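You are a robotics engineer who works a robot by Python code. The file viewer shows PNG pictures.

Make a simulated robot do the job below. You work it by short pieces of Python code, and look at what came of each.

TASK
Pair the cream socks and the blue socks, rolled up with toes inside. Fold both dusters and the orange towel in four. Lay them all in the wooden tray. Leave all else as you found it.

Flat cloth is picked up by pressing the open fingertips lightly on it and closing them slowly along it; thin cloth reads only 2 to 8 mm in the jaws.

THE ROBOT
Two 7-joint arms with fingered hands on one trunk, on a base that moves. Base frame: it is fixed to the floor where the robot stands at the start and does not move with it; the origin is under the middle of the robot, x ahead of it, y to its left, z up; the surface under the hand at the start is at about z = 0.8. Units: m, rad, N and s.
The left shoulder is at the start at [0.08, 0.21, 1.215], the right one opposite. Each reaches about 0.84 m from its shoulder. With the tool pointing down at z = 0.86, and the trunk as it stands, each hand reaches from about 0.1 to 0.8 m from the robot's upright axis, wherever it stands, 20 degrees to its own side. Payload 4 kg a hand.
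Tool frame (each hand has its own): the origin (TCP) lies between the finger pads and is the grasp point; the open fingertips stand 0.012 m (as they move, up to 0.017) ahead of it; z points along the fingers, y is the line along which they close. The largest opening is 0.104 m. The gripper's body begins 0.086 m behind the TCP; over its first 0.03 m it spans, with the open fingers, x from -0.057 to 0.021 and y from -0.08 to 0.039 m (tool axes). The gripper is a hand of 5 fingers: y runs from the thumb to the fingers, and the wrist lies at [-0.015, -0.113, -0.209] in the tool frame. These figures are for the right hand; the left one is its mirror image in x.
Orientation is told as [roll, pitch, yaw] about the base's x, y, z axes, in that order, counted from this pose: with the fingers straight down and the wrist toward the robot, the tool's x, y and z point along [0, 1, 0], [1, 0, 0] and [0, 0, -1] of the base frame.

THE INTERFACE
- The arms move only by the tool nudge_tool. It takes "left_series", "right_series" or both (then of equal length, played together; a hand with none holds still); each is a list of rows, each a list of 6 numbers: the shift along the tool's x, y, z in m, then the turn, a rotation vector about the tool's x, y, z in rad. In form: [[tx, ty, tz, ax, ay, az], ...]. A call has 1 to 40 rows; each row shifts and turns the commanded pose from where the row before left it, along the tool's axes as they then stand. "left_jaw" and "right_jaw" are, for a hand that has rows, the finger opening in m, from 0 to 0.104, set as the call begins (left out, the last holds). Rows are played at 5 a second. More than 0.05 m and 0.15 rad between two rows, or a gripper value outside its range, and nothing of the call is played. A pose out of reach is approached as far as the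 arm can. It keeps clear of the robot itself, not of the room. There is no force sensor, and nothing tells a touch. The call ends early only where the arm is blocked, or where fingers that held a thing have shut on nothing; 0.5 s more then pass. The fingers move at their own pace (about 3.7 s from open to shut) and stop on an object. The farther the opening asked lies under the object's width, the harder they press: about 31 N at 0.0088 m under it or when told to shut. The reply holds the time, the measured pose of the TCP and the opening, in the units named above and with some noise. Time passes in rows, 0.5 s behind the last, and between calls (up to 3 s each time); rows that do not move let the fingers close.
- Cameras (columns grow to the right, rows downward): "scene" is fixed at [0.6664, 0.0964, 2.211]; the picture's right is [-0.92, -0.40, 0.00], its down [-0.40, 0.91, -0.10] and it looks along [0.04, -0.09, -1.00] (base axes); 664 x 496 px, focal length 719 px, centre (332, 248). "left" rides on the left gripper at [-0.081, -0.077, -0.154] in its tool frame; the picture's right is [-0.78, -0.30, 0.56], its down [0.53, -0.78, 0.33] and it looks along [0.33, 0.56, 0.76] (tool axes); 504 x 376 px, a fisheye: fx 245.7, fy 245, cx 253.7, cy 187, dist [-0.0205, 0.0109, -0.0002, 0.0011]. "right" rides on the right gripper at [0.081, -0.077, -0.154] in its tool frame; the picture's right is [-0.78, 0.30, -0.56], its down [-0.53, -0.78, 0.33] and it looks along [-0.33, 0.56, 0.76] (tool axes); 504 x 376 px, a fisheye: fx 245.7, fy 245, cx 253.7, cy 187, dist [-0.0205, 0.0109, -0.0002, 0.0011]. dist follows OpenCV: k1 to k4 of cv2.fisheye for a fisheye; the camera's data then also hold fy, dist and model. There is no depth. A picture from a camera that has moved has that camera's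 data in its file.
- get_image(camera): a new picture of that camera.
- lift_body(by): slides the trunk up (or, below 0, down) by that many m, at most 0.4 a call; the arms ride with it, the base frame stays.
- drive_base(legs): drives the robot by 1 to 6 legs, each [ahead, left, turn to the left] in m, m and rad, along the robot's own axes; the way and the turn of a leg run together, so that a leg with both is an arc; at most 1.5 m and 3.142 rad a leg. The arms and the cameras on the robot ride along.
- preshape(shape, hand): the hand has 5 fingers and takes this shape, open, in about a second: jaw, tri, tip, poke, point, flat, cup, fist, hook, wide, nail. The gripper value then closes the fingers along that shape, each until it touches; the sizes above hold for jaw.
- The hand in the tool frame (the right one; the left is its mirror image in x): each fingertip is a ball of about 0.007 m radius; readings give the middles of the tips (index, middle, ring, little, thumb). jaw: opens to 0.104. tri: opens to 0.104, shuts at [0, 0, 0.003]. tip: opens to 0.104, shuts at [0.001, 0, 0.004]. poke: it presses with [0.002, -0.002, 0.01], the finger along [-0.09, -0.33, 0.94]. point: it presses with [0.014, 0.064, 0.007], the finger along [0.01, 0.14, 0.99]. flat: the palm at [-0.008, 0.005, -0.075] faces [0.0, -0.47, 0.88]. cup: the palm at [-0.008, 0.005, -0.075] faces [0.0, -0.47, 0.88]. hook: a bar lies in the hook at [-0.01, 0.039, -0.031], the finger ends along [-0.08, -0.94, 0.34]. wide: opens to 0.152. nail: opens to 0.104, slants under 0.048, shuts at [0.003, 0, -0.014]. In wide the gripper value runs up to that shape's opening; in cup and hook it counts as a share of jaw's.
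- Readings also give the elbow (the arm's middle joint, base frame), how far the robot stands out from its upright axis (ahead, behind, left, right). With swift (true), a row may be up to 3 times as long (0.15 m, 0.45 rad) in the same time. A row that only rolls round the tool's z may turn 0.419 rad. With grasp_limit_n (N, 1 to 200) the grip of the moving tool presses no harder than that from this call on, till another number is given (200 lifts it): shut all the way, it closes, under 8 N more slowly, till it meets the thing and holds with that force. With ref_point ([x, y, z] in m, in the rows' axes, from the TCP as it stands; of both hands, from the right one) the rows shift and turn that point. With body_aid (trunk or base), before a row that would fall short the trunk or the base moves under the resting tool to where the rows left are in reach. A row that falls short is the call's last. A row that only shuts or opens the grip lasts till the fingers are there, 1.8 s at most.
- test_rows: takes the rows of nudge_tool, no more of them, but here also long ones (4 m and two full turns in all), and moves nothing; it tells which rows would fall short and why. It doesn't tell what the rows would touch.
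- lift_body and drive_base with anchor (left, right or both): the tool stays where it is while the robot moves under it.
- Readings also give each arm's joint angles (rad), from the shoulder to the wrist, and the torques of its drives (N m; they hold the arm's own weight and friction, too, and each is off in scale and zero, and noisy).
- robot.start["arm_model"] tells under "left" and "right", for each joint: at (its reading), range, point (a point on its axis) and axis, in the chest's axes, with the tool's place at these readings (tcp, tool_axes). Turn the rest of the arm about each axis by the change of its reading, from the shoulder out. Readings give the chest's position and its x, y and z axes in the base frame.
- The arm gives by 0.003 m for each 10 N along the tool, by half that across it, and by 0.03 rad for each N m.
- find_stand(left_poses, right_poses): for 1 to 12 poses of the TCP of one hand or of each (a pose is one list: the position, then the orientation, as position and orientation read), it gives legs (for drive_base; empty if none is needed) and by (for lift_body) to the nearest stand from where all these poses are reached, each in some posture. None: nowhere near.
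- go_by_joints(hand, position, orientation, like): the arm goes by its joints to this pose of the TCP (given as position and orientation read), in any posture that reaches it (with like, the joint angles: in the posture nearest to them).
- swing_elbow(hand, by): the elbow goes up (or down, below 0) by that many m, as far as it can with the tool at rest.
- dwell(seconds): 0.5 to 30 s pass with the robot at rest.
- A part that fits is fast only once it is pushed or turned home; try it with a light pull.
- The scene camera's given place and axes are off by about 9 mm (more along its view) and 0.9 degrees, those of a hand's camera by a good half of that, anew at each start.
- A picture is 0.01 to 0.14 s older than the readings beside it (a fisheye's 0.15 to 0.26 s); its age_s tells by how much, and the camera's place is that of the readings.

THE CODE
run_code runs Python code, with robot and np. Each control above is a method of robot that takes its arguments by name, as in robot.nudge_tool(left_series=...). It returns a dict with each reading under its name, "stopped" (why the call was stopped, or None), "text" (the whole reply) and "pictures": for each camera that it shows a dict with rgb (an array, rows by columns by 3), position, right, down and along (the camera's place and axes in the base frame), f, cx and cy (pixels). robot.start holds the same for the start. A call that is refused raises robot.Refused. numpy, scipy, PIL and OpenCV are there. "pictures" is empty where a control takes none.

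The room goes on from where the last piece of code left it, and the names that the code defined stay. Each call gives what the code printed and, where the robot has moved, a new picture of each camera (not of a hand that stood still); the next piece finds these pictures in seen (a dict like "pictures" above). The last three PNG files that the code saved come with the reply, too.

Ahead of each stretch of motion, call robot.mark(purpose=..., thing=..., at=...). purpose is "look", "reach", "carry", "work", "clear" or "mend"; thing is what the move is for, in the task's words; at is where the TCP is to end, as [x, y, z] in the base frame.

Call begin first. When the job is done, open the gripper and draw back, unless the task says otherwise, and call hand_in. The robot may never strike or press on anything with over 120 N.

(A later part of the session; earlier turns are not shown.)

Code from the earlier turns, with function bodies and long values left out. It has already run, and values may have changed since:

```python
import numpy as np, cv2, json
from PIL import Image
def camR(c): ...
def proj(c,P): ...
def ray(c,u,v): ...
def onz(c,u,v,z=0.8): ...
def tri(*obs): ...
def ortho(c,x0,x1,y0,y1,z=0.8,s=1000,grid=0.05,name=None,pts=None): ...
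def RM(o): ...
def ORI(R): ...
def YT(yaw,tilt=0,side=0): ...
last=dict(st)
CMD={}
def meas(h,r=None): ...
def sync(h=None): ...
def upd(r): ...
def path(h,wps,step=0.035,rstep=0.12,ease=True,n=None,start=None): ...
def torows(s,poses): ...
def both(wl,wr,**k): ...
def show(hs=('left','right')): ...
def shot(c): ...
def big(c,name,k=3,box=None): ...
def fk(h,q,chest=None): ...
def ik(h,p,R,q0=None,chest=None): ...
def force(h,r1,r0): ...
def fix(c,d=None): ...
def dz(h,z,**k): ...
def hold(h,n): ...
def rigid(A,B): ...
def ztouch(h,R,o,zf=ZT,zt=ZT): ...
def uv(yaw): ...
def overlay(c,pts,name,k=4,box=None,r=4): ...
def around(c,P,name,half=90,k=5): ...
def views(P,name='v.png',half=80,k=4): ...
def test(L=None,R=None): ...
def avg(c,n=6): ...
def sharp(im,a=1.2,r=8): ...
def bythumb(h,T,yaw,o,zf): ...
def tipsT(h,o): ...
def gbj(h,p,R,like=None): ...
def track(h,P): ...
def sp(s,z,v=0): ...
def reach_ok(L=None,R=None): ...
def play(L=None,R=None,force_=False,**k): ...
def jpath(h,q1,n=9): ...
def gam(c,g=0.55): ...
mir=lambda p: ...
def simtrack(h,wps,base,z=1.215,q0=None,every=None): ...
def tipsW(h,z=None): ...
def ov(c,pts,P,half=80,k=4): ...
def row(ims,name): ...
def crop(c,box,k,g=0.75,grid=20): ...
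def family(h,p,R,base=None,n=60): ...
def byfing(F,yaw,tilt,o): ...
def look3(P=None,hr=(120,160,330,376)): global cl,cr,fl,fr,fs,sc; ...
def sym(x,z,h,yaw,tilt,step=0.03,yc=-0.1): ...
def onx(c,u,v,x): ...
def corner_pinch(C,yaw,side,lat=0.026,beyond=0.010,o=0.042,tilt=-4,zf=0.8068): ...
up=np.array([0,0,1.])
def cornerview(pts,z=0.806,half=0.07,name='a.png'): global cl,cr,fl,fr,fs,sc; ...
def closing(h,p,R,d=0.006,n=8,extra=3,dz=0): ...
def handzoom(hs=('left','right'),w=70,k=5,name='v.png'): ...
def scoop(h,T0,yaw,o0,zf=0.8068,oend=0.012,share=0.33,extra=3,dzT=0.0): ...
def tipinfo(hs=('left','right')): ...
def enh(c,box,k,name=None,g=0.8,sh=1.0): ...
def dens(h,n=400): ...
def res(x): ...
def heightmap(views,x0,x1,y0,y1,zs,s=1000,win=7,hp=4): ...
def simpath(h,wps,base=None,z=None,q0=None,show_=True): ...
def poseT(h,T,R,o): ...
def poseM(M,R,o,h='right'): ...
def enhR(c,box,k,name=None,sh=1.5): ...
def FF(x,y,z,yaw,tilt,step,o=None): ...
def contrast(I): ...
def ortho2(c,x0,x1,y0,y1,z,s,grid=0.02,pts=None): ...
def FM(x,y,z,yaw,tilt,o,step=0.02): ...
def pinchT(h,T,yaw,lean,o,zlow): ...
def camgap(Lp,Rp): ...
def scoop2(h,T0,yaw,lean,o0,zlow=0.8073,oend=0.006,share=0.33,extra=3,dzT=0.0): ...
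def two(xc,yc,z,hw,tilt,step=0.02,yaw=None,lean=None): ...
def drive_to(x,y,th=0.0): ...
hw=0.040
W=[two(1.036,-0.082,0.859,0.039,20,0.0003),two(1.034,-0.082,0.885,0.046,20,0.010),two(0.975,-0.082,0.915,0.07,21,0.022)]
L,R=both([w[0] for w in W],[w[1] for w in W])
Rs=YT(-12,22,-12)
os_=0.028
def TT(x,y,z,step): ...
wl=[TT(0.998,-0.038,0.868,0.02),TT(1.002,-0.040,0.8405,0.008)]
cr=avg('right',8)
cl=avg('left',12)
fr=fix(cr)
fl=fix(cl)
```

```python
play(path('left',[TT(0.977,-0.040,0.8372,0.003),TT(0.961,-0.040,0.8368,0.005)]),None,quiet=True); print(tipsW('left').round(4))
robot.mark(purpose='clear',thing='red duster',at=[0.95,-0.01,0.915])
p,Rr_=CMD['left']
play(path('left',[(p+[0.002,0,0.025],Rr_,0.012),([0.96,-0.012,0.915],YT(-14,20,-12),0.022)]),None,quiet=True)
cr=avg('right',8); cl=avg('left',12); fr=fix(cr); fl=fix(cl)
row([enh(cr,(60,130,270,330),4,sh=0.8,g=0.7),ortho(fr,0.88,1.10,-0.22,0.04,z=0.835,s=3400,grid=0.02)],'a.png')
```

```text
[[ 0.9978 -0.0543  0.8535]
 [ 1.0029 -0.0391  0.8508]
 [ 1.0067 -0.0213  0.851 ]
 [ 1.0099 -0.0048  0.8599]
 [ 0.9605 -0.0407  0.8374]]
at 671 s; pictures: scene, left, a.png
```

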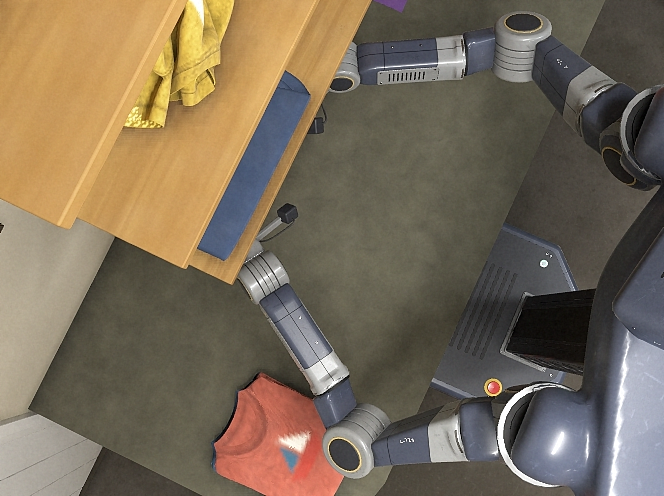

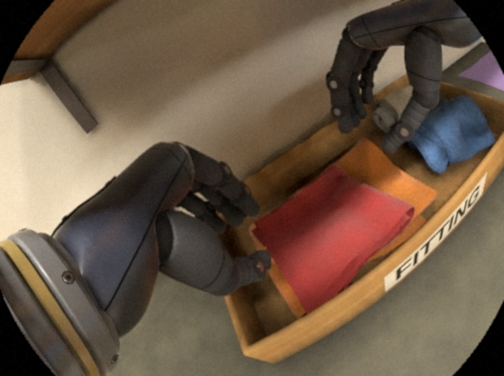

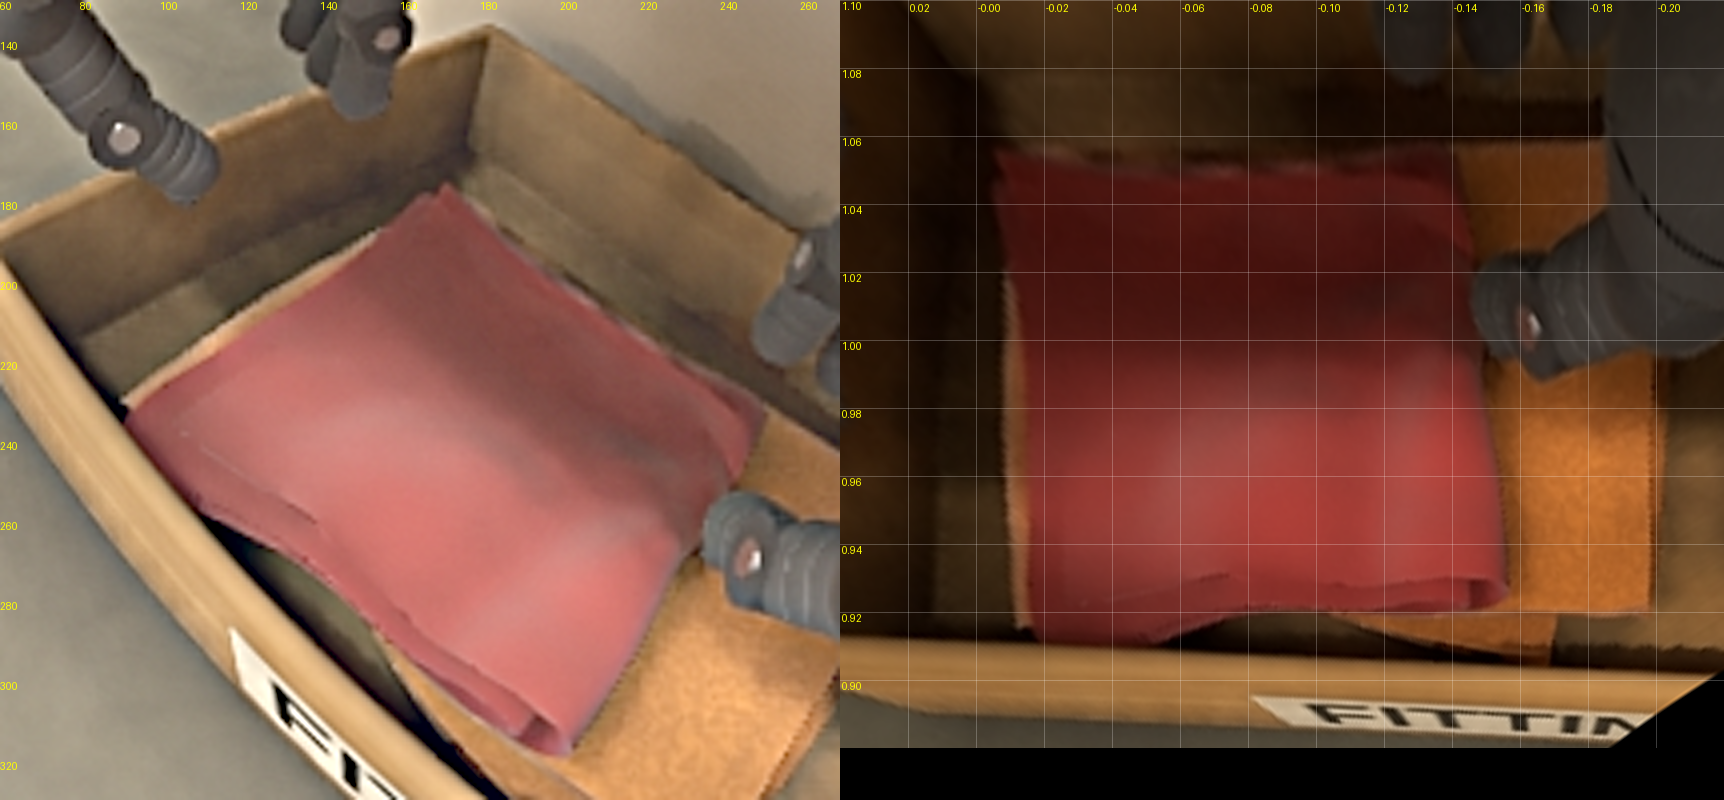

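```python
b0=last['robot x, y, heading']; bp=[0.125,-0.695]; d=np.array([bp[0]-b0[0],bp[1]-b0[1],0])
rl=(np.array([0.70,-0.55,0.92]),YT(-8,4)); rr=(np.array([0.70,-0.78,0.92]),YT(6,4))
wl=[([0.90,0.02,0.922],YT(-12,16,-6)),(rl[0]-d-[0.02,0,0],rl[1])]; wr=[([0.90,-0.165,0.922],YT(12,16,8)),(rr[0]-d-[0.02,0,0],rr[1])]
print(wl[1][0],wr[1][0])
ql,*_=simpath('left',wl); qr,*_=simpath('right',wr)
for h,q,y,s in(('left',ql,-0.548,-1),('right',qr,-0.77,1)):
    q2,*_=simpath(h,[([0.828,y,0.812],YT(6*s,0)),([0.49,y+0.012,0.825],YT(6*s,0)),([0.60,y+0.008,0.88],YT(6*s,-5)),([0.70,y+0.004,0.822],YT(6*s,-15)),([0.74,y,0.85],YT(6*s,0))],base=bp,q0=q)
simpath('right',[FM(0.675,-0.755,0.84,60,-6,0.035),FM(0.675,-0.755,0.808,86,-6,0.035),FM(0.675,-0.80,0.808,86,30,0.035),FM(0.675,-0.814,0.81,84,39,0.0),([0.675,-0.70,0.90],YT(88,0)),([0.68,-0.59,0.825],YT(88,-20)),([0.68,-0.56,0.83],YT(86,-6))],base=bp,q0=q2)
```

```text
[0.841  0.0565 0.92  ] [ 0.841  -0.1735  0.92  ]
l [0.9   0.02  0.922] [ 0.71  0.82 -1.29  1.53  0.46 -0.87  0.55] 0.0 elbow [0.52 0.28 1.02] wrist [0.75 0.09 1.09]
l [0.841 0.056 0.92 ] [ 0.78  0.86 -1.33  1.69  0.47 -1.23  0.61] 0.0 elbow [0.51 0.29 1.03] wrist [0.72 0.09 1.12]
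left shelf clearance 0.07 joint margin 0.77 err 0.0
r [ 0.9   -0.165  0.922] [ 0.62  0.8  -1.25  1.51  0.42 -0.88  0.6 ] 0.0 elbow [ 0.53 -0.44  1.02] wrist [ 0.75 -0.24  1.09]
r [ 0.841 -0.174  0.92 ] [ 0.55  0.84 -1.27  1.65  0.34 -1.32  0.76] 0.0 elbow [ 0.54 -0.43  1.02] wrist [ 0.72 -0.2   1.12]
right shelf clearance 0.069 joint margin 0.68 err 0.0
l [ 0.828 -0.548  0.812] [ 0.27  1.03 -1.18  0.68  0.71 -0.76  0.37] 0.0 elbow [ 0.45 -0.4   1.07] wrist [ 0.72 -0.52  1.02]
l [ 0.49  -0.536  0.825] [ 1.61  0.71 -2.29  2.11  0.05 -1.12  0.83] 0.0 elbow [ 0.18 -0.28  1.01] wrist [ 0.38 -0.51  1.03]
l [ 0.6  -0.54  0.88] [ 0.96  0.8  -1.54  1.85  0.47 -1.35  0.69] 0.0 elbow [ 0.31 -0.3   1.02] wrist [ 0.51 -0.52  1.1 ]
l [ 0.7   -0.544  0.822] [ 0.54  0.96 -1.34  1.18  0.73 -1.19  0.52] 0.0 elbow [ 0.4  -0.34  1.05] wrist [ 0.65 -0.52  1.05]
l [ 0.74  -0.548  0.85 ] [ 0.59  0.92 -1.34  1.28  0.54 -1.02  0.6 ] 0.0 elbow [ 0.39 -0.34  1.05] wrist [ 0.63 -0.52  1.06]
left shelf clearance 0.154 joint margin 0.26 err 0.0
r [ 0.828 -0.77   0.812] [ 0.08  1.04 -1.11  0.59  0.61 -0.77  0.51] 0.0 elbow [ 0.46 -0.94  1.07] wrist [ 0.72 -0.8   1.02]
r [ 0.49  -0.758  0.825] [ 1.12  0.52 -2.12  2.01 -0.11 -1.37  1.04] 0.0 elbow [ 0.26 -1.05  0.97] wrist [ 0.38 -0.78  1.03]
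r [ 0.6   -0.762  0.88 ] [ 0.59  0.75 -1.4   1.77  0.34 -1.47  0.85] 0.0 elbow [ 0.36 -1.03  1.01] wrist [ 0.51 -0.79  1.1 ]
r [ 0.7   -0.766  0.822] [ 0.3   0.93 -1.22  1.11  0.63 -1.24  0.64] 0.0 elbow [ 0.43 -0.99  1.04] wrist [ 0.65 -0.79  1.05]
r [ 0.74 -0.77  0.85] [ 0.37  0.9  -1.24  1.22  0.43 -1.08  0.72] 0.0 elbow [ 0.41 -1.01  1.04] wrist [ 0.63 -0.8   1.06]
right shelf clearance 0.154 joint margin 0.45 err 0.0
r [ 0.663 -0.776  0.847] [ 0.57  0.95 -1.34  1.28  1.15 -1.09 -0.47] 0.0 elbow [ 0.4  -1.05  1.05] wrist [ 0.63 -0.86  1.07]
r [ 0.673 -0.779  0.815] [ 0.42  0.98 -1.27  0.95  1.42 -1.19 -1.15] 0.0 elbow [ 0.42 -1.02  1.06] wrist [ 0.68 -0.87  1.03]
r [ 0.673 -0.823  0.799] [ 0.49  0.84 -0.93  0.49  1.9  -1.42 -1.92] 0.0 elbow [ 0.39 -1.02  1.02] wrist [ 0.67 -1.03  0.92]
r [ 0.674 -0.822  0.809] [ 0.46  0.84 -0.85  0.38  2.   -1.5  -2.03] 0.0 elbow [ 0.39 -1.01  1.02] wrist [ 0.67 -1.04  0.9 ]
r [ 0.675 -0.7    0.9  ] [ 0.3   1.08 -1.18  1.03  1.49 -1.24 -1.  ] 0.0 elbow [ 0.45 -1.    1.08] wrist [ 0.69 -0.81  1.11]
r [ 0.68  -0.59   0.825] [-0.37  1.22 -1.24  0.3   1.4  -1.15 -0.95] 0.0 elbow [ 0.47 -0.82  1.12] wrist [ 0.69 -0.63  1.06]
r [ 0.68 -0.56  0.83] [-0.26  1.15 -1.16  0.47  1.47 -1.02 -0.97] 0.0 elbow [ 0.47 -0.86  1.1 ] wrist [ 0.69 -0.65  1.05]
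right shelf clearance 0.137 joint margin 0.27 err 0.0
at 671 s; pictures: none, as the robot has not moved
```

```python
robot.mark(purpose='reach',thing='purple duster',at=[0.68,-0.78,0.92])
wl=[([0.90,0.02,0.920],YT(-12,16,-6),0.03),([0.838,0.0565,0.912],YT(-8,6),0.03)]; wr=[([0.90,-0.165,0.920],YT(12,16,8),0.03),([0.838,-0.1735,0.912],YT(6,6),0.03)]
L,R=both(wl,wr); play(L,R,lj=0.038,rj=0.038,quiet=True)
drive_to(*bp)
cr=avg('right',6); cl=avg('left',12); fr=fix(cr); fl=fix(cl)
row([ortho(c,0.72,1.12,-0.86,-0.48,z=0.8015,s=2000,grid=0.02) for c in(fl,fr)],'a.png')
```

```text
None [0.1272, -0.6898, 0.008] [ 0.6781 -0.5477  0.9135] [ 0.6791 -0.7771  0.9127]
at 677 s; pictures: scene, right, left, a.png
```

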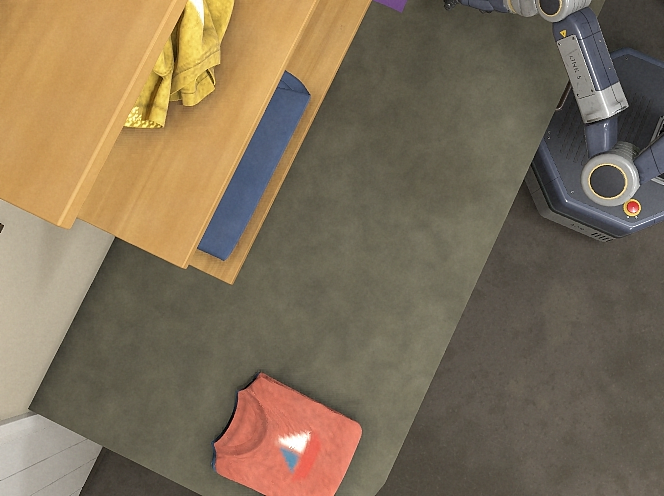

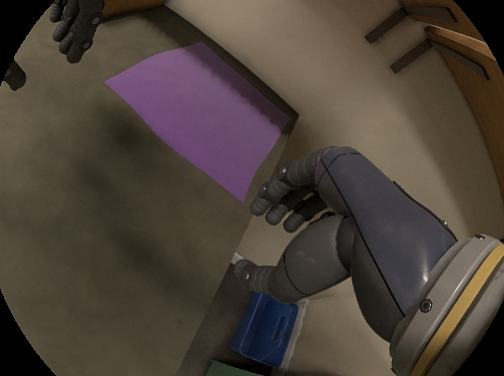

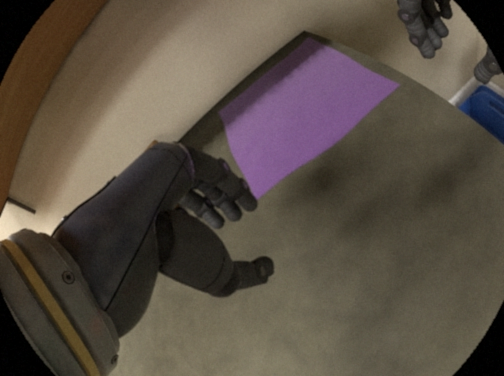

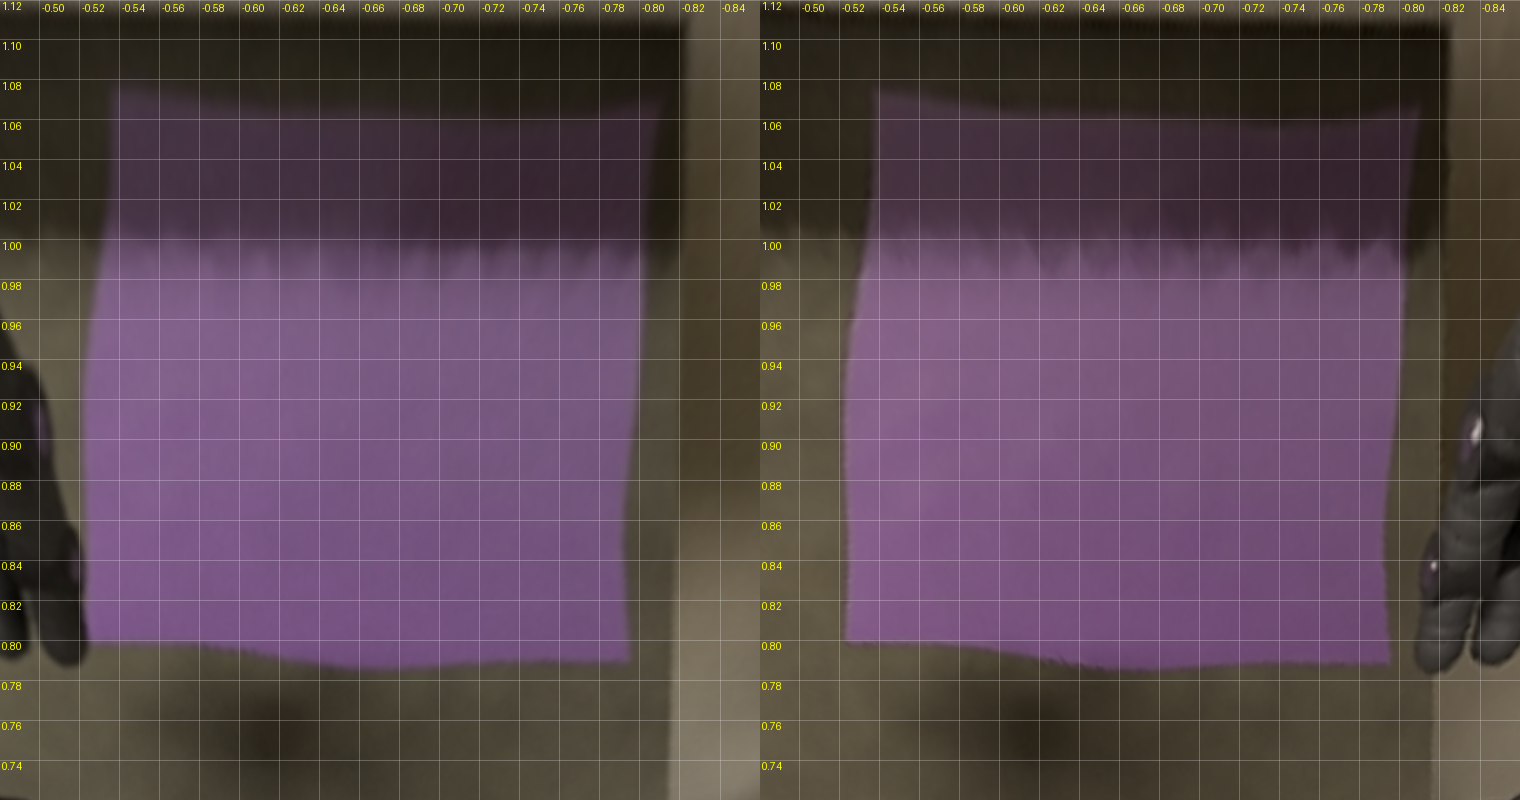

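```python
op=0.038
def bothdown(T,yaw,tilt,o,zf):
    R=YT(yaw,tilt); F=np.array([T[0],T[1],0])+(o+0.014)*np.array([np.cos(np.radians(yaw)),np.sin(np.radians(yaw)),0]); F[2]=zf
    return byfing(F,yaw,tilt,o)
pl,Rl=bothdown((0.8075,-0.546),-6,0.7,op,0.8068); pr,Rr=bothdown((0.7975,-0.771),4,0.2,op,0.8067); print(pl,pr,camgap((pl,Rl),(pr,Rr)))
robot.mark(purpose='reach',thing='purple duster',at=list(map(float,pr)))
wl=[(pl+[-0.04,0,0.05],Rl,0.035),(pl+0.012*up,Rl,0.022),(pl,Rl,0.005)]; wr=[(pr+[-0.04,0,0.05],Rr,0.035),(pr+0.012*up,Rr,0.022),(pr,Rr,0.005)]
ok=[simpath('left',wl,show_=False),simpath('right',wr,show_=False)]; assert all(o[1]>0.055 and o[3]<0.002 for o in ok)
L,R=both(wl,wr); play(L,R,quiet=True); print(tipsW('left').round(4),tipsW('right').round(4))
play([(pl,Rl)]*3,[(pr,Rr)]*3,lj=0.024,rj=0.024,quiet=True); tipinfo()
cr=avg('right',6); cl=avg('left',12); row([enh(cl,(210,160,350,300),5,sh=0.8),enh(cr,(160,160,300,300),5,sh=0.8)],'a.png')
```

```text
[ 0.8333109  -0.54871283  0.81048206] [ 0.82342289 -0.76918729  0.81060922] 0.02248076463290894
left shelf clearance 0.145 joint margin 0.62 err 0.0
right shelf clearance 0.151 joint margin 0.62 err 0.0
[[ 0.8583 -0.5577  0.8092]
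 [ 0.8611 -0.5409  0.8083]
 [ 0.8627 -0.5227  0.8123]
 [ 0.8672 -0.5089  0.825 ]
 [ 0.8071 -0.5459  0.8095]] [[ 0.8503 -0.761   0.8087]
 [ 0.851  -0.7784  0.8093]
 [ 0.8533 -0.7955  0.8122]
 [ 0.8548 -0.809   0.8257]
 [ 0.7978 -0.7706  0.8097]]
STOPPED stopped in row 3 (right hand): the held thing left the tool; the commanded pose is now the measured one
TEXT ['stopped in row 3 (right hand): the held thing left the tool; the commanded pose is now the measured one']
Traceback (most recent call last):
  File "code238", line 10, in <module>
    play([(pl,Rl)]*3,[(pr,Rr)]*3,lj=0.024,rj=0.024,quiet=True); tipinfo()
    ~~~~^^^^^^^^^^^^^^^^^^^^^^^^^^^^^^^^^^^^^^^^^^^^^^^^^^^^^^
  File "code60", line 17, in play
    raise RuntimeError('ended early: '+str(r['stopped']))
RuntimeError: ended early: stopped in row 3 (right hand): the held thing left the tool; the commanded pose is now the measured one
at 682 s; pictures: scene, right, left
```

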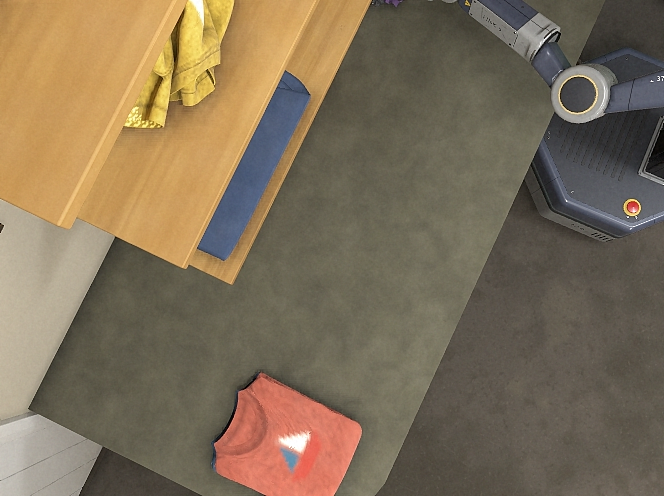

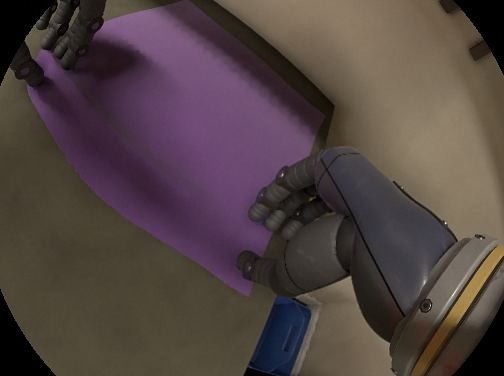

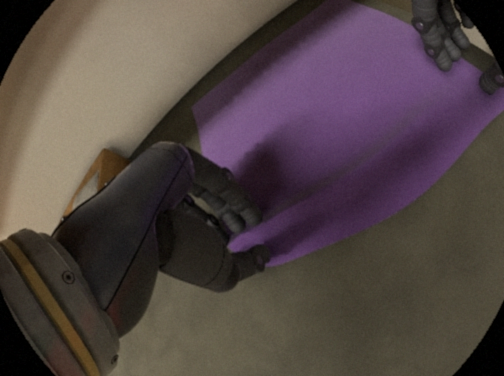

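```python
tipinfo(); print(tipsW('left').round(4),tipsW('right').round(4),CMD['left'][0],CMD['right'][0])
cr=avg('right',8); cl=avg('left',14); fr=fix(cr); fl=fix(cl)
row([enhR(cl,(210,160,350,300),5),enhR(cr,(160,160,300,310),5)],'a.png')
row([ortho2(fl,0.77,0.89,-0.62,-0.50,0.8015,5000,pts=tipsW('left',z=0.8015)),ortho2(fr,0.77,0.89,-0.82,-0.70,0.8015,5000,pts=tipsW('right',z=0.8015))],'b.png')
```

```text
left open 0.0176 tips [[-0.0058, 0.0113, 0.0042], [0.011, 0.0155, 0.0039], [0.0277, 0.008, 0.0001], [0.0003, -0.0175, 0.0018]] idx-thumb 0.0295 mid-thumb 0.0348 z [0.8079 0.8082 0.8119 0.824  0.8099]
right open 0.0256 tips [[0.0059, 0.0207, 0.0037], [-0.0108, 0.0216, 0.0041], [-0.028, 0.0193, -0.0001], [0.0, -0.0213, 0.0029]] idx-thumb 0.0424 mid-thumb 0.0443 z [0.8097 0.8093 0.8135 0.8263 0.8103]
[[ 0.8444 -0.5555  0.8079]
 [ 0.8503 -0.5392  0.8082]
 [ 0.8446 -0.5218  0.8119]
 [ 0.8482 -0.5085  0.824 ]
 [ 0.8164 -0.5464  0.8099]] [[ 0.8441 -0.7615  0.8097]
 [ 0.8462 -0.7781  0.8093]
 [ 0.8451 -0.7954  0.8135]
 [ 0.8473 -0.8094  0.8263]
 [ 0.8027 -0.7703  0.8103]] [ 0.8337 -0.5485  0.8119] [ 0.8239 -0.7688  0.8133]
at 682 s; pictures: a.png, b.png
```

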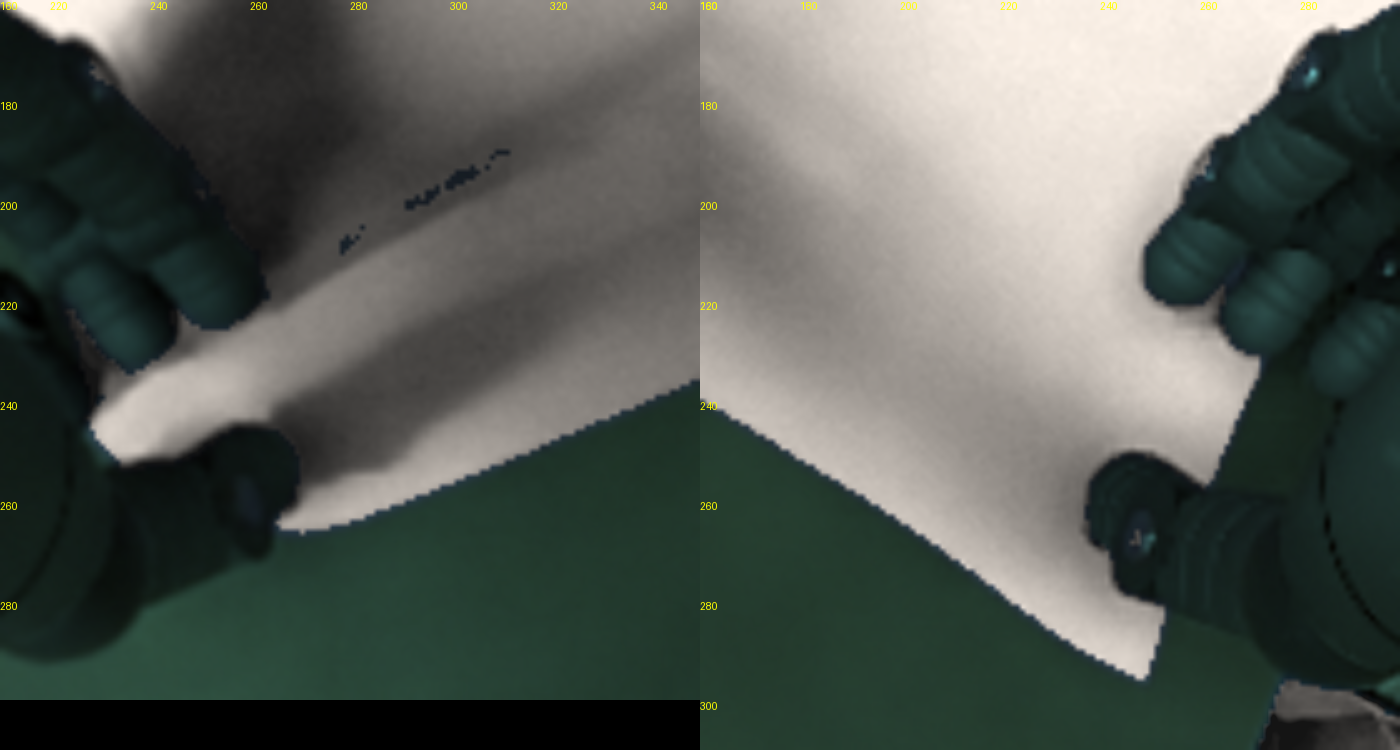

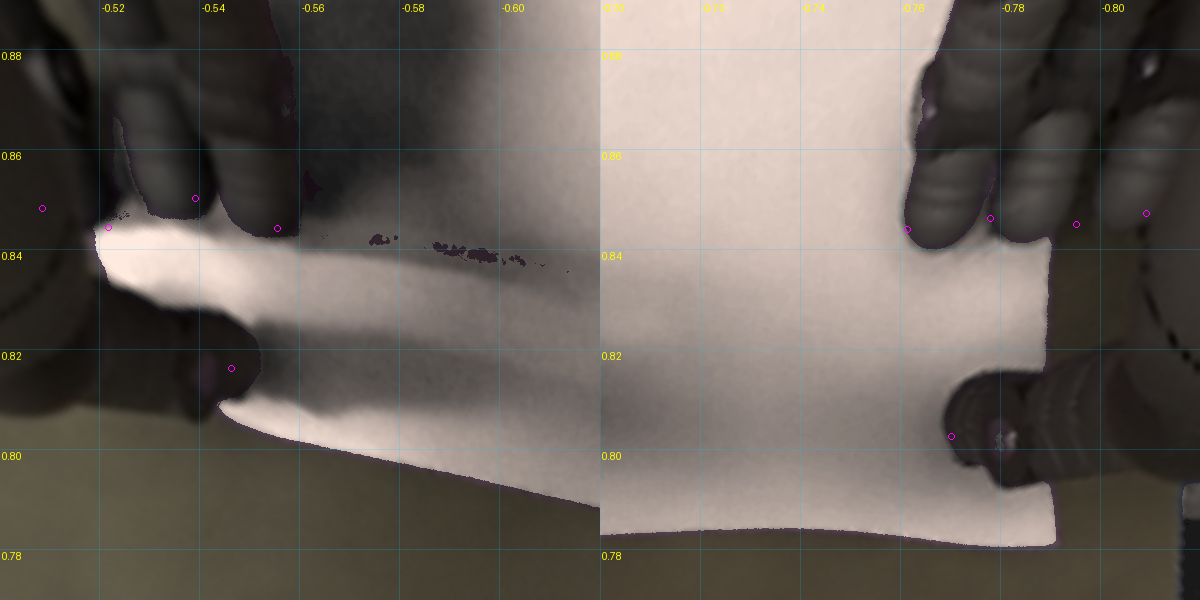

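```python
pr,Rr=bothdown((0.7905,-0.767),4,0.8,0.036,0.8070)
a=CMD['right'][0]
R=[(a+up*0.003,CMD['right'][1]),(a+up*0.005+[-0.003,0.001,0],Rr),(pr+up*0.007,Rr),(pr+up*0.006,Rr),(pr+up*0.006,Rr),(pr+up*0.006,Rr)]
L=[(pl+up*0.0006,Rl)]*6
play(L,R,lj=0.0,rj=0.036,grasp_limit_n=10,quiet=True); tipinfo(['left'])
L=[(pl+up*z,Rl) for z in(0.002,0.004,0.007,0.010)]; R=[(pr+up*z,Rr) for z in(0.005,0.003,0.001,0.0)]
play(L,R,quiet=True); tipinfo(); print(tipsW('right').round(4))
cr=avg('right',8); cl=avg('left',14); fr=fix(cr); fl=fix(cl)
row([enhR(cl,(210,160,350,300),5),enhR(cr,(160,160,300,310),5)],'a.png')
```

```text
left open 0.0029 tips [[-0.006, 0.0046, 0.0045], [0.0104, 0.0054, 0.0023], [0.0279, 0.0035, 0.0009], [0.0004, -0.0044, 0.0008]] idx-thumb 0.0116 mid-thumb 0.0141 z [0.8072 0.8094 0.8107 0.8238 0.8107]
STOPPED stopped in row 4 (left hand): the held thing left the tool; the commanded pose is now the measured one
TEXT ['stopped in row 4 (left hand): the held thing left the tool; the commanded pose is now the measured one']
Traceback (most recent call last):
  File "code240", line 7, in <module>
    play(L,R,quiet=True); tipinfo(); print(tipsW('right').round(4))
    ~~~~^^^^^^^^^^^^^^^^
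  File "code60", line 17, in play
    raise RuntimeError('ended early: '+str(r['stopped']))
RuntimeError: ended early: stopped in row 4 (left hand): the held thing left the tool; the commanded pose is now the measured one
at 685 s; pictures: scene, right, left
```

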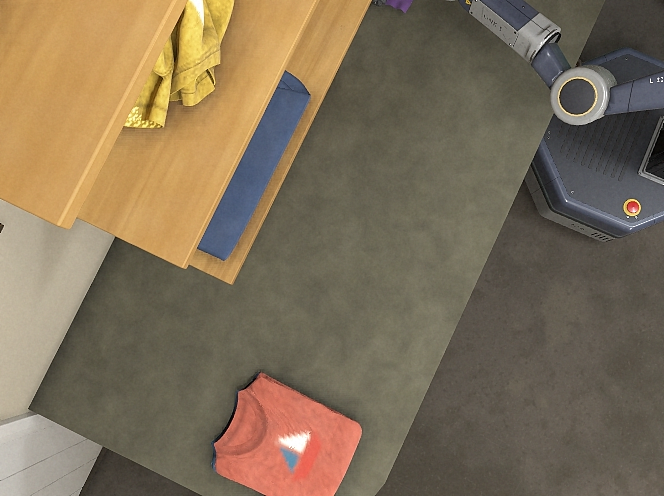

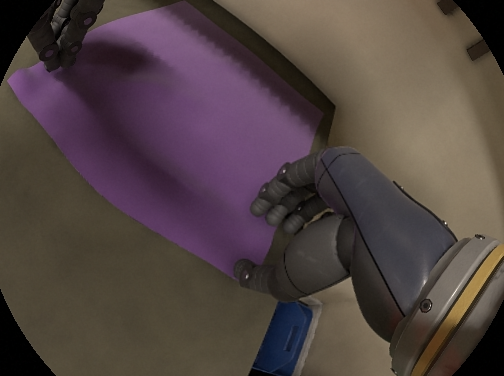

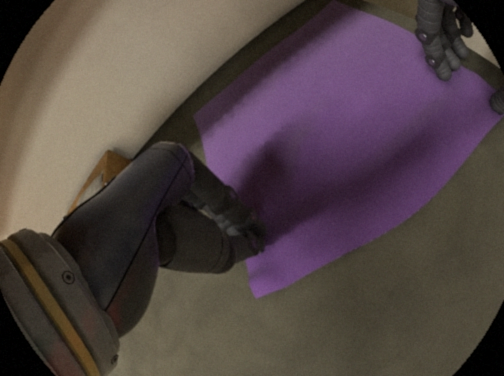

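```python
tipinfo(); print(CMD['left'][0],CMD['right'][0])
cr=avg('right',8); cl=avg('left',14); fr=fix(cr); fl=fix(cl)
T=np.r_[tipsW('left',z=0.8015),tipsW('right',z=0.8015)]
row([ortho2(c,0.74,1.10,-0.84,-0.48,0.8015,2200,pts=T) for c in(fl,fr)],'b.png')
bq=[-0.045,-0.66]
for h,y,s in(('left',-0.54,-1),('right',-0.755,1)):
    q2,*_=simpath(h,[FM(0.72,y,0.807,5*s,-6,0.036)],show_=False)
    simpath(h,[FM(0.55,y,0.807,5*s,-6,0.036),FM(0.44,y,0.807,5*s,-4,0.036),FM(0.44,y,0.807,5*s,30,0.036),FM(0.428,y,0.81,5*s,38,0.0),([0.45,y,0.87],YT(5*s,22)),([0.55,y,0.90],YT(5*s,2)),([0.655,y,0.822],YT(5*s,-14)),([0.69,y,0.83],YT(5*s,-4))],base=bq,q0=q2)
```

```text
left open 0.0 tips [[-0.0058, 0.0027, 0.0033], [0.0118, 0.0027, 0.0039], [0.0276, 0.0043, 0.0001], [0.0018, -0.0062, 0.0038]] idx-thumb 0.0117 mid-thumb 0.0134 z [0.8169 0.8163 0.8201 0.8317 0.8163]
right open 0.0364 tips [[0.0062, 0.0247, 0.0037], [-0.0109, 0.0248, 0.0039], [-0.0272, 0.0252, -0.0006], [0.0004, -0.0259, 0.0036]] idx-thumb 0.0509 mid-thumb 0.0519 z [0.8101 0.8099 0.8143 0.8264 0.8096]
[ 0.8336 -0.5484  0.8202] [ 0.8163 -0.765   0.8135]
left shelf clearance 0.156 joint margin 0.78 err 0.0
l [ 0.526 -0.538  0.814] [ 0.55  0.79 -1.3   1.32  0.45 -1.13  0.63] 0.0 elbow [ 0.21 -0.32  1.02] wrist [ 0.44 -0.52  1.03]
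l [ 0.415 -0.538  0.813] [ 0.99  0.54 -1.63  1.76  0.19 -1.24  0.68] 0.0 elbow [ 0.11 -0.31  0.97] wrist [ 0.32 -0.51  1.03]
l [ 0.416 -0.538  0.798] [ 1.61  0.53 -2.44  1.72 -0.9  -0.7   1.48] 0.0 elbow [ 0.02 -0.29  0.98] wrist [ 0.22 -0.51  0.92]
l [ 0.42  -0.539  0.809] [ 1.64  0.53 -2.51  1.68 -1.21 -0.72  1.76] 0.0 elbow [ 0.01 -0.29  0.98] wrist [ 0.2  -0.51  0.9 ]
l [ 0.45 -0.54  0.87] [ 1.18  0.66 -1.98  1.9  -0.27 -0.96  1.1 ] 0.0 elbow [ 0.09 -0.27  1.  ] wrist [ 0.27 -0.51  1.02]
l [ 0.55 -0.54  0.9 ] [ 0.61  1.05 -1.45  1.47  0.56 -1.13  0.82] 0.0 elbow [ 0.24 -0.29  1.08] wrist [ 0.43 -0.51  1.11]
l [ 0.655 -0.54   0.822] [-0.02  1.22 -1.17  0.21  1.05 -0.92  0.17] 0.0 elbow [ 0.32 -0.44  1.12] wrist [ 0.6  -0.52  1.05]
l [ 0.69 -0.54  0.83] [ 0.01  1.2  -1.2   0.26  1.   -0.74  0.22] 0.0 elbow [ 0.31 -0.43  1.12] wrist [ 0.59 -0.52  1.05]
left shelf clearance 0.238 joint margin 0.06 err 0.0
right shelf clearance 0.173 joint margin 0.82 err 0.0
r [ 0.526 -0.757  0.814] [ 0.47  0.79 -1.27  1.29  0.42 -1.15  0.68] 0.0 elbow [ 0.21 -0.98  1.01] wrist [ 0.44 -0.78  1.03]
r [ 0.415 -0.757  0.813] [ 0.86  0.52 -1.57  1.74  0.15 -1.28  0.73] 0.0 elbow [ 0.12 -1.    0.97] wrist [ 0.32 -0.78  1.03]
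r [ 0.416 -0.757  0.798] [ 1.42  0.52 -2.38  1.71 -0.88 -0.82  1.53] 0.0 elbow [ 0.05 -1.03  0.98] wrist [ 0.22 -0.79  0.92]
r [ 0.42  -0.756  0.809] [ 1.43  0.53 -2.45  1.66 -1.14 -0.85  1.76] 0.0 elbow [ 0.05 -1.04  0.98] wrist [ 0.2  -0.79  0.9 ]
r [ 0.45  -0.755  0.87 ] [ 1.06  0.63 -1.93  1.87 -0.3  -1.02  1.13] 0.0 elbow [ 0.11 -1.04  0.99] wrist [ 0.27 -0.79  1.02]
r [ 0.55  -0.755  0.9  ] [ 0.53  1.02 -1.4   1.44  0.51 -1.17  0.84] 0.0 elbow [ 0.25 -1.02  1.07] wrist [ 0.43 -0.78  1.11]
r [ 0.655 -0.755  0.822] [-0.1   1.24 -1.11  0.14  1.   -0.91  0.18] 0.0 elbow [ 0.32 -0.86  1.12] wrist [ 0.6  -0.78  1.05]
r [ 0.69  -0.755  0.83 ] [-0.07  1.21 -1.14  0.2   0.95 -0.74  0.24] 0.0 elbow [ 0.32 -0.87  1.12] wrist [ 0.59 -0.78  1.05]
right shelf clearance 0.238 joint margin 0.11 err 0.0
at 686 s; pictures: b.png
```

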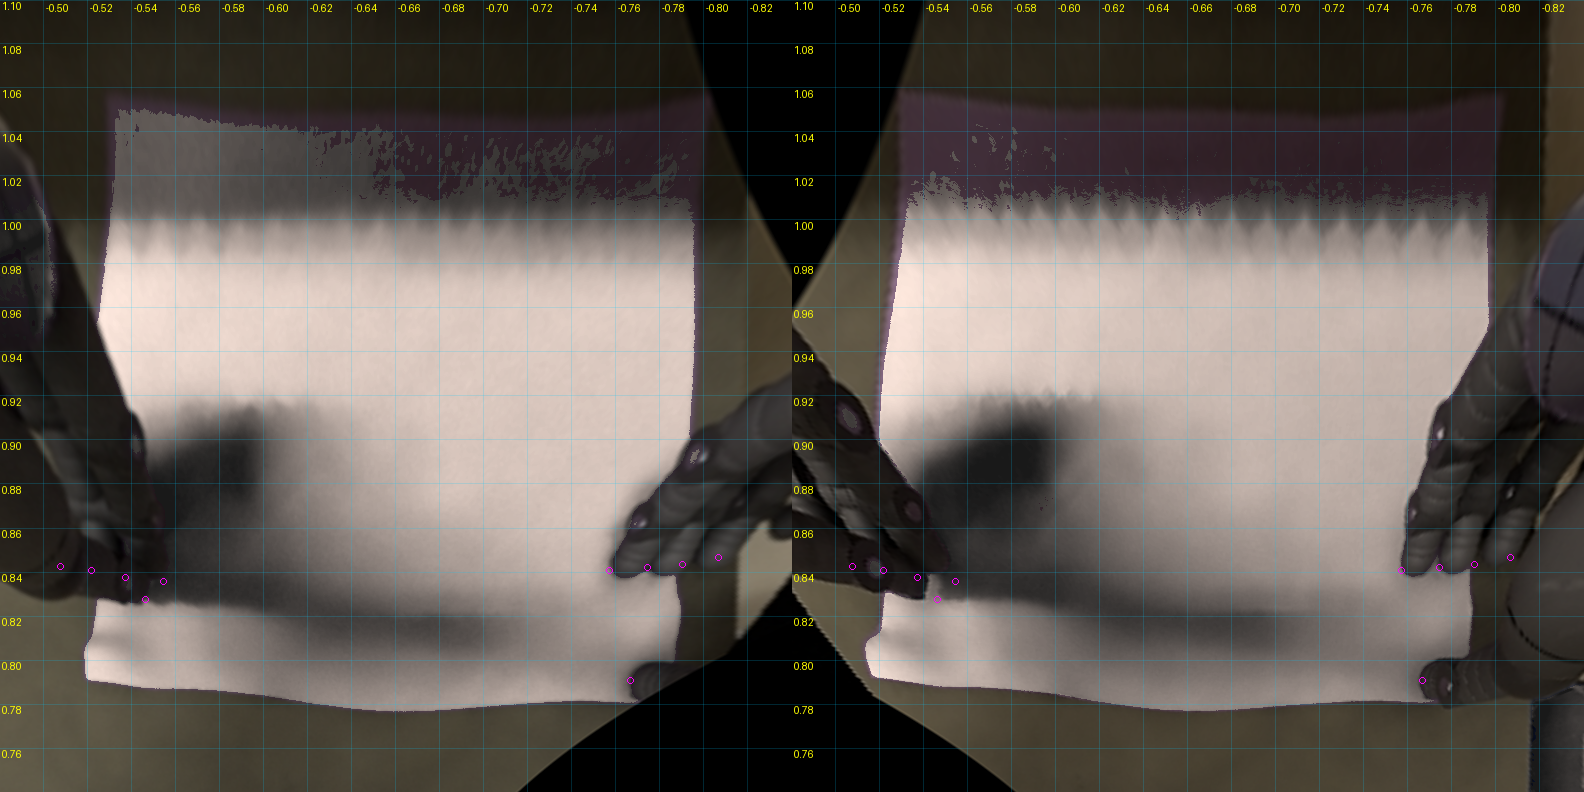

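```python
sync()
sc=avg('scene',4); cr=avg('right',3); cl=avg('left',6)
row([Image.fromarray(cl['rgb']),Image.fromarray(cr['rgb'])],'a.png')
Image.fromarray(sc['rgb']).resize((996,744)).save('b.png')
tipinfo()
```

```text
left open 0.0 tips [[-0.0058, 0.0027, 0.0033], [0.0118, 0.0027, 0.0039], [0.0276, 0.0043, 0.0001], [0.0018, -0.0062, 0.0038]] idx-thumb 0.0117 mid-thumb 0.0134 z [0.8169 0.8163 0.8201 0.8317 0.8163]
right open 0.0364 tips [[0.0062, 0.0247, 0.0037], [-0.0109, 0.0248, 0.0039], [-0.0272, 0.0252, -0.0006], [0.0004, -0.0259, 0.0036]] idx-thumb 0.0509 mid-thumb 0.0519 z [0.8101 0.8099 0.8143 0.8264 0.8096]
at 686 s; pictures: a.png, b.png
```

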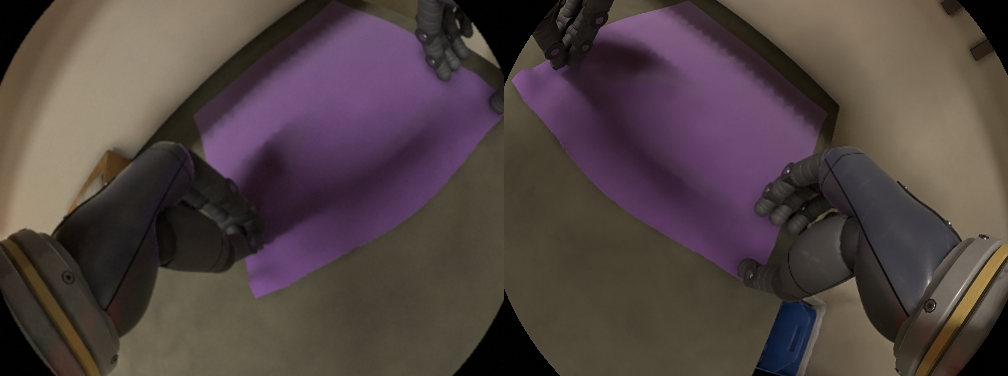

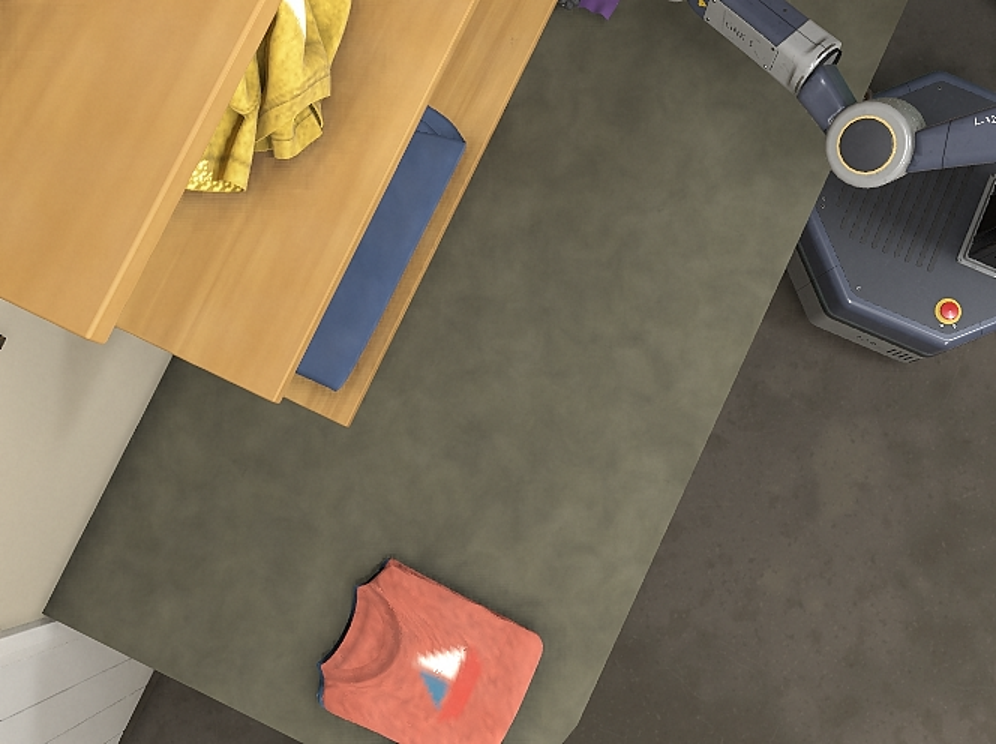

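```python
fr=fix(cr); fl=fix(cl)
pts=np.r_[tipsW('left',0.802),tipsW('right',0.802)]
row([ortho2(fl,0.70,1.10,-0.86,-0.46,0.802,1400,pts=pts),ortho2(fr,0.70,1.10,-0.86,-0.46,0.802,1400,pts=pts)],'a.png')
print(tipsW('left').round(4));print(tipsW('right').round(4))
```

```text
[[ 0.8357 -0.5545  0.8169]
 [ 0.8376 -0.537   0.8163]
 [ 0.8408 -0.5214  0.8201]
 [ 0.8427 -0.5074  0.8317]
 [ 0.8277 -0.546   0.8163]]
[[ 0.8405 -0.7571  0.8101]
 [ 0.8418 -0.7741  0.8099]
 [ 0.8433 -0.7904  0.8143]
 [ 0.8465 -0.8064  0.8264]
 [ 0.7905 -0.7664  0.8096]]
at 686 s; pictures: a.png
```

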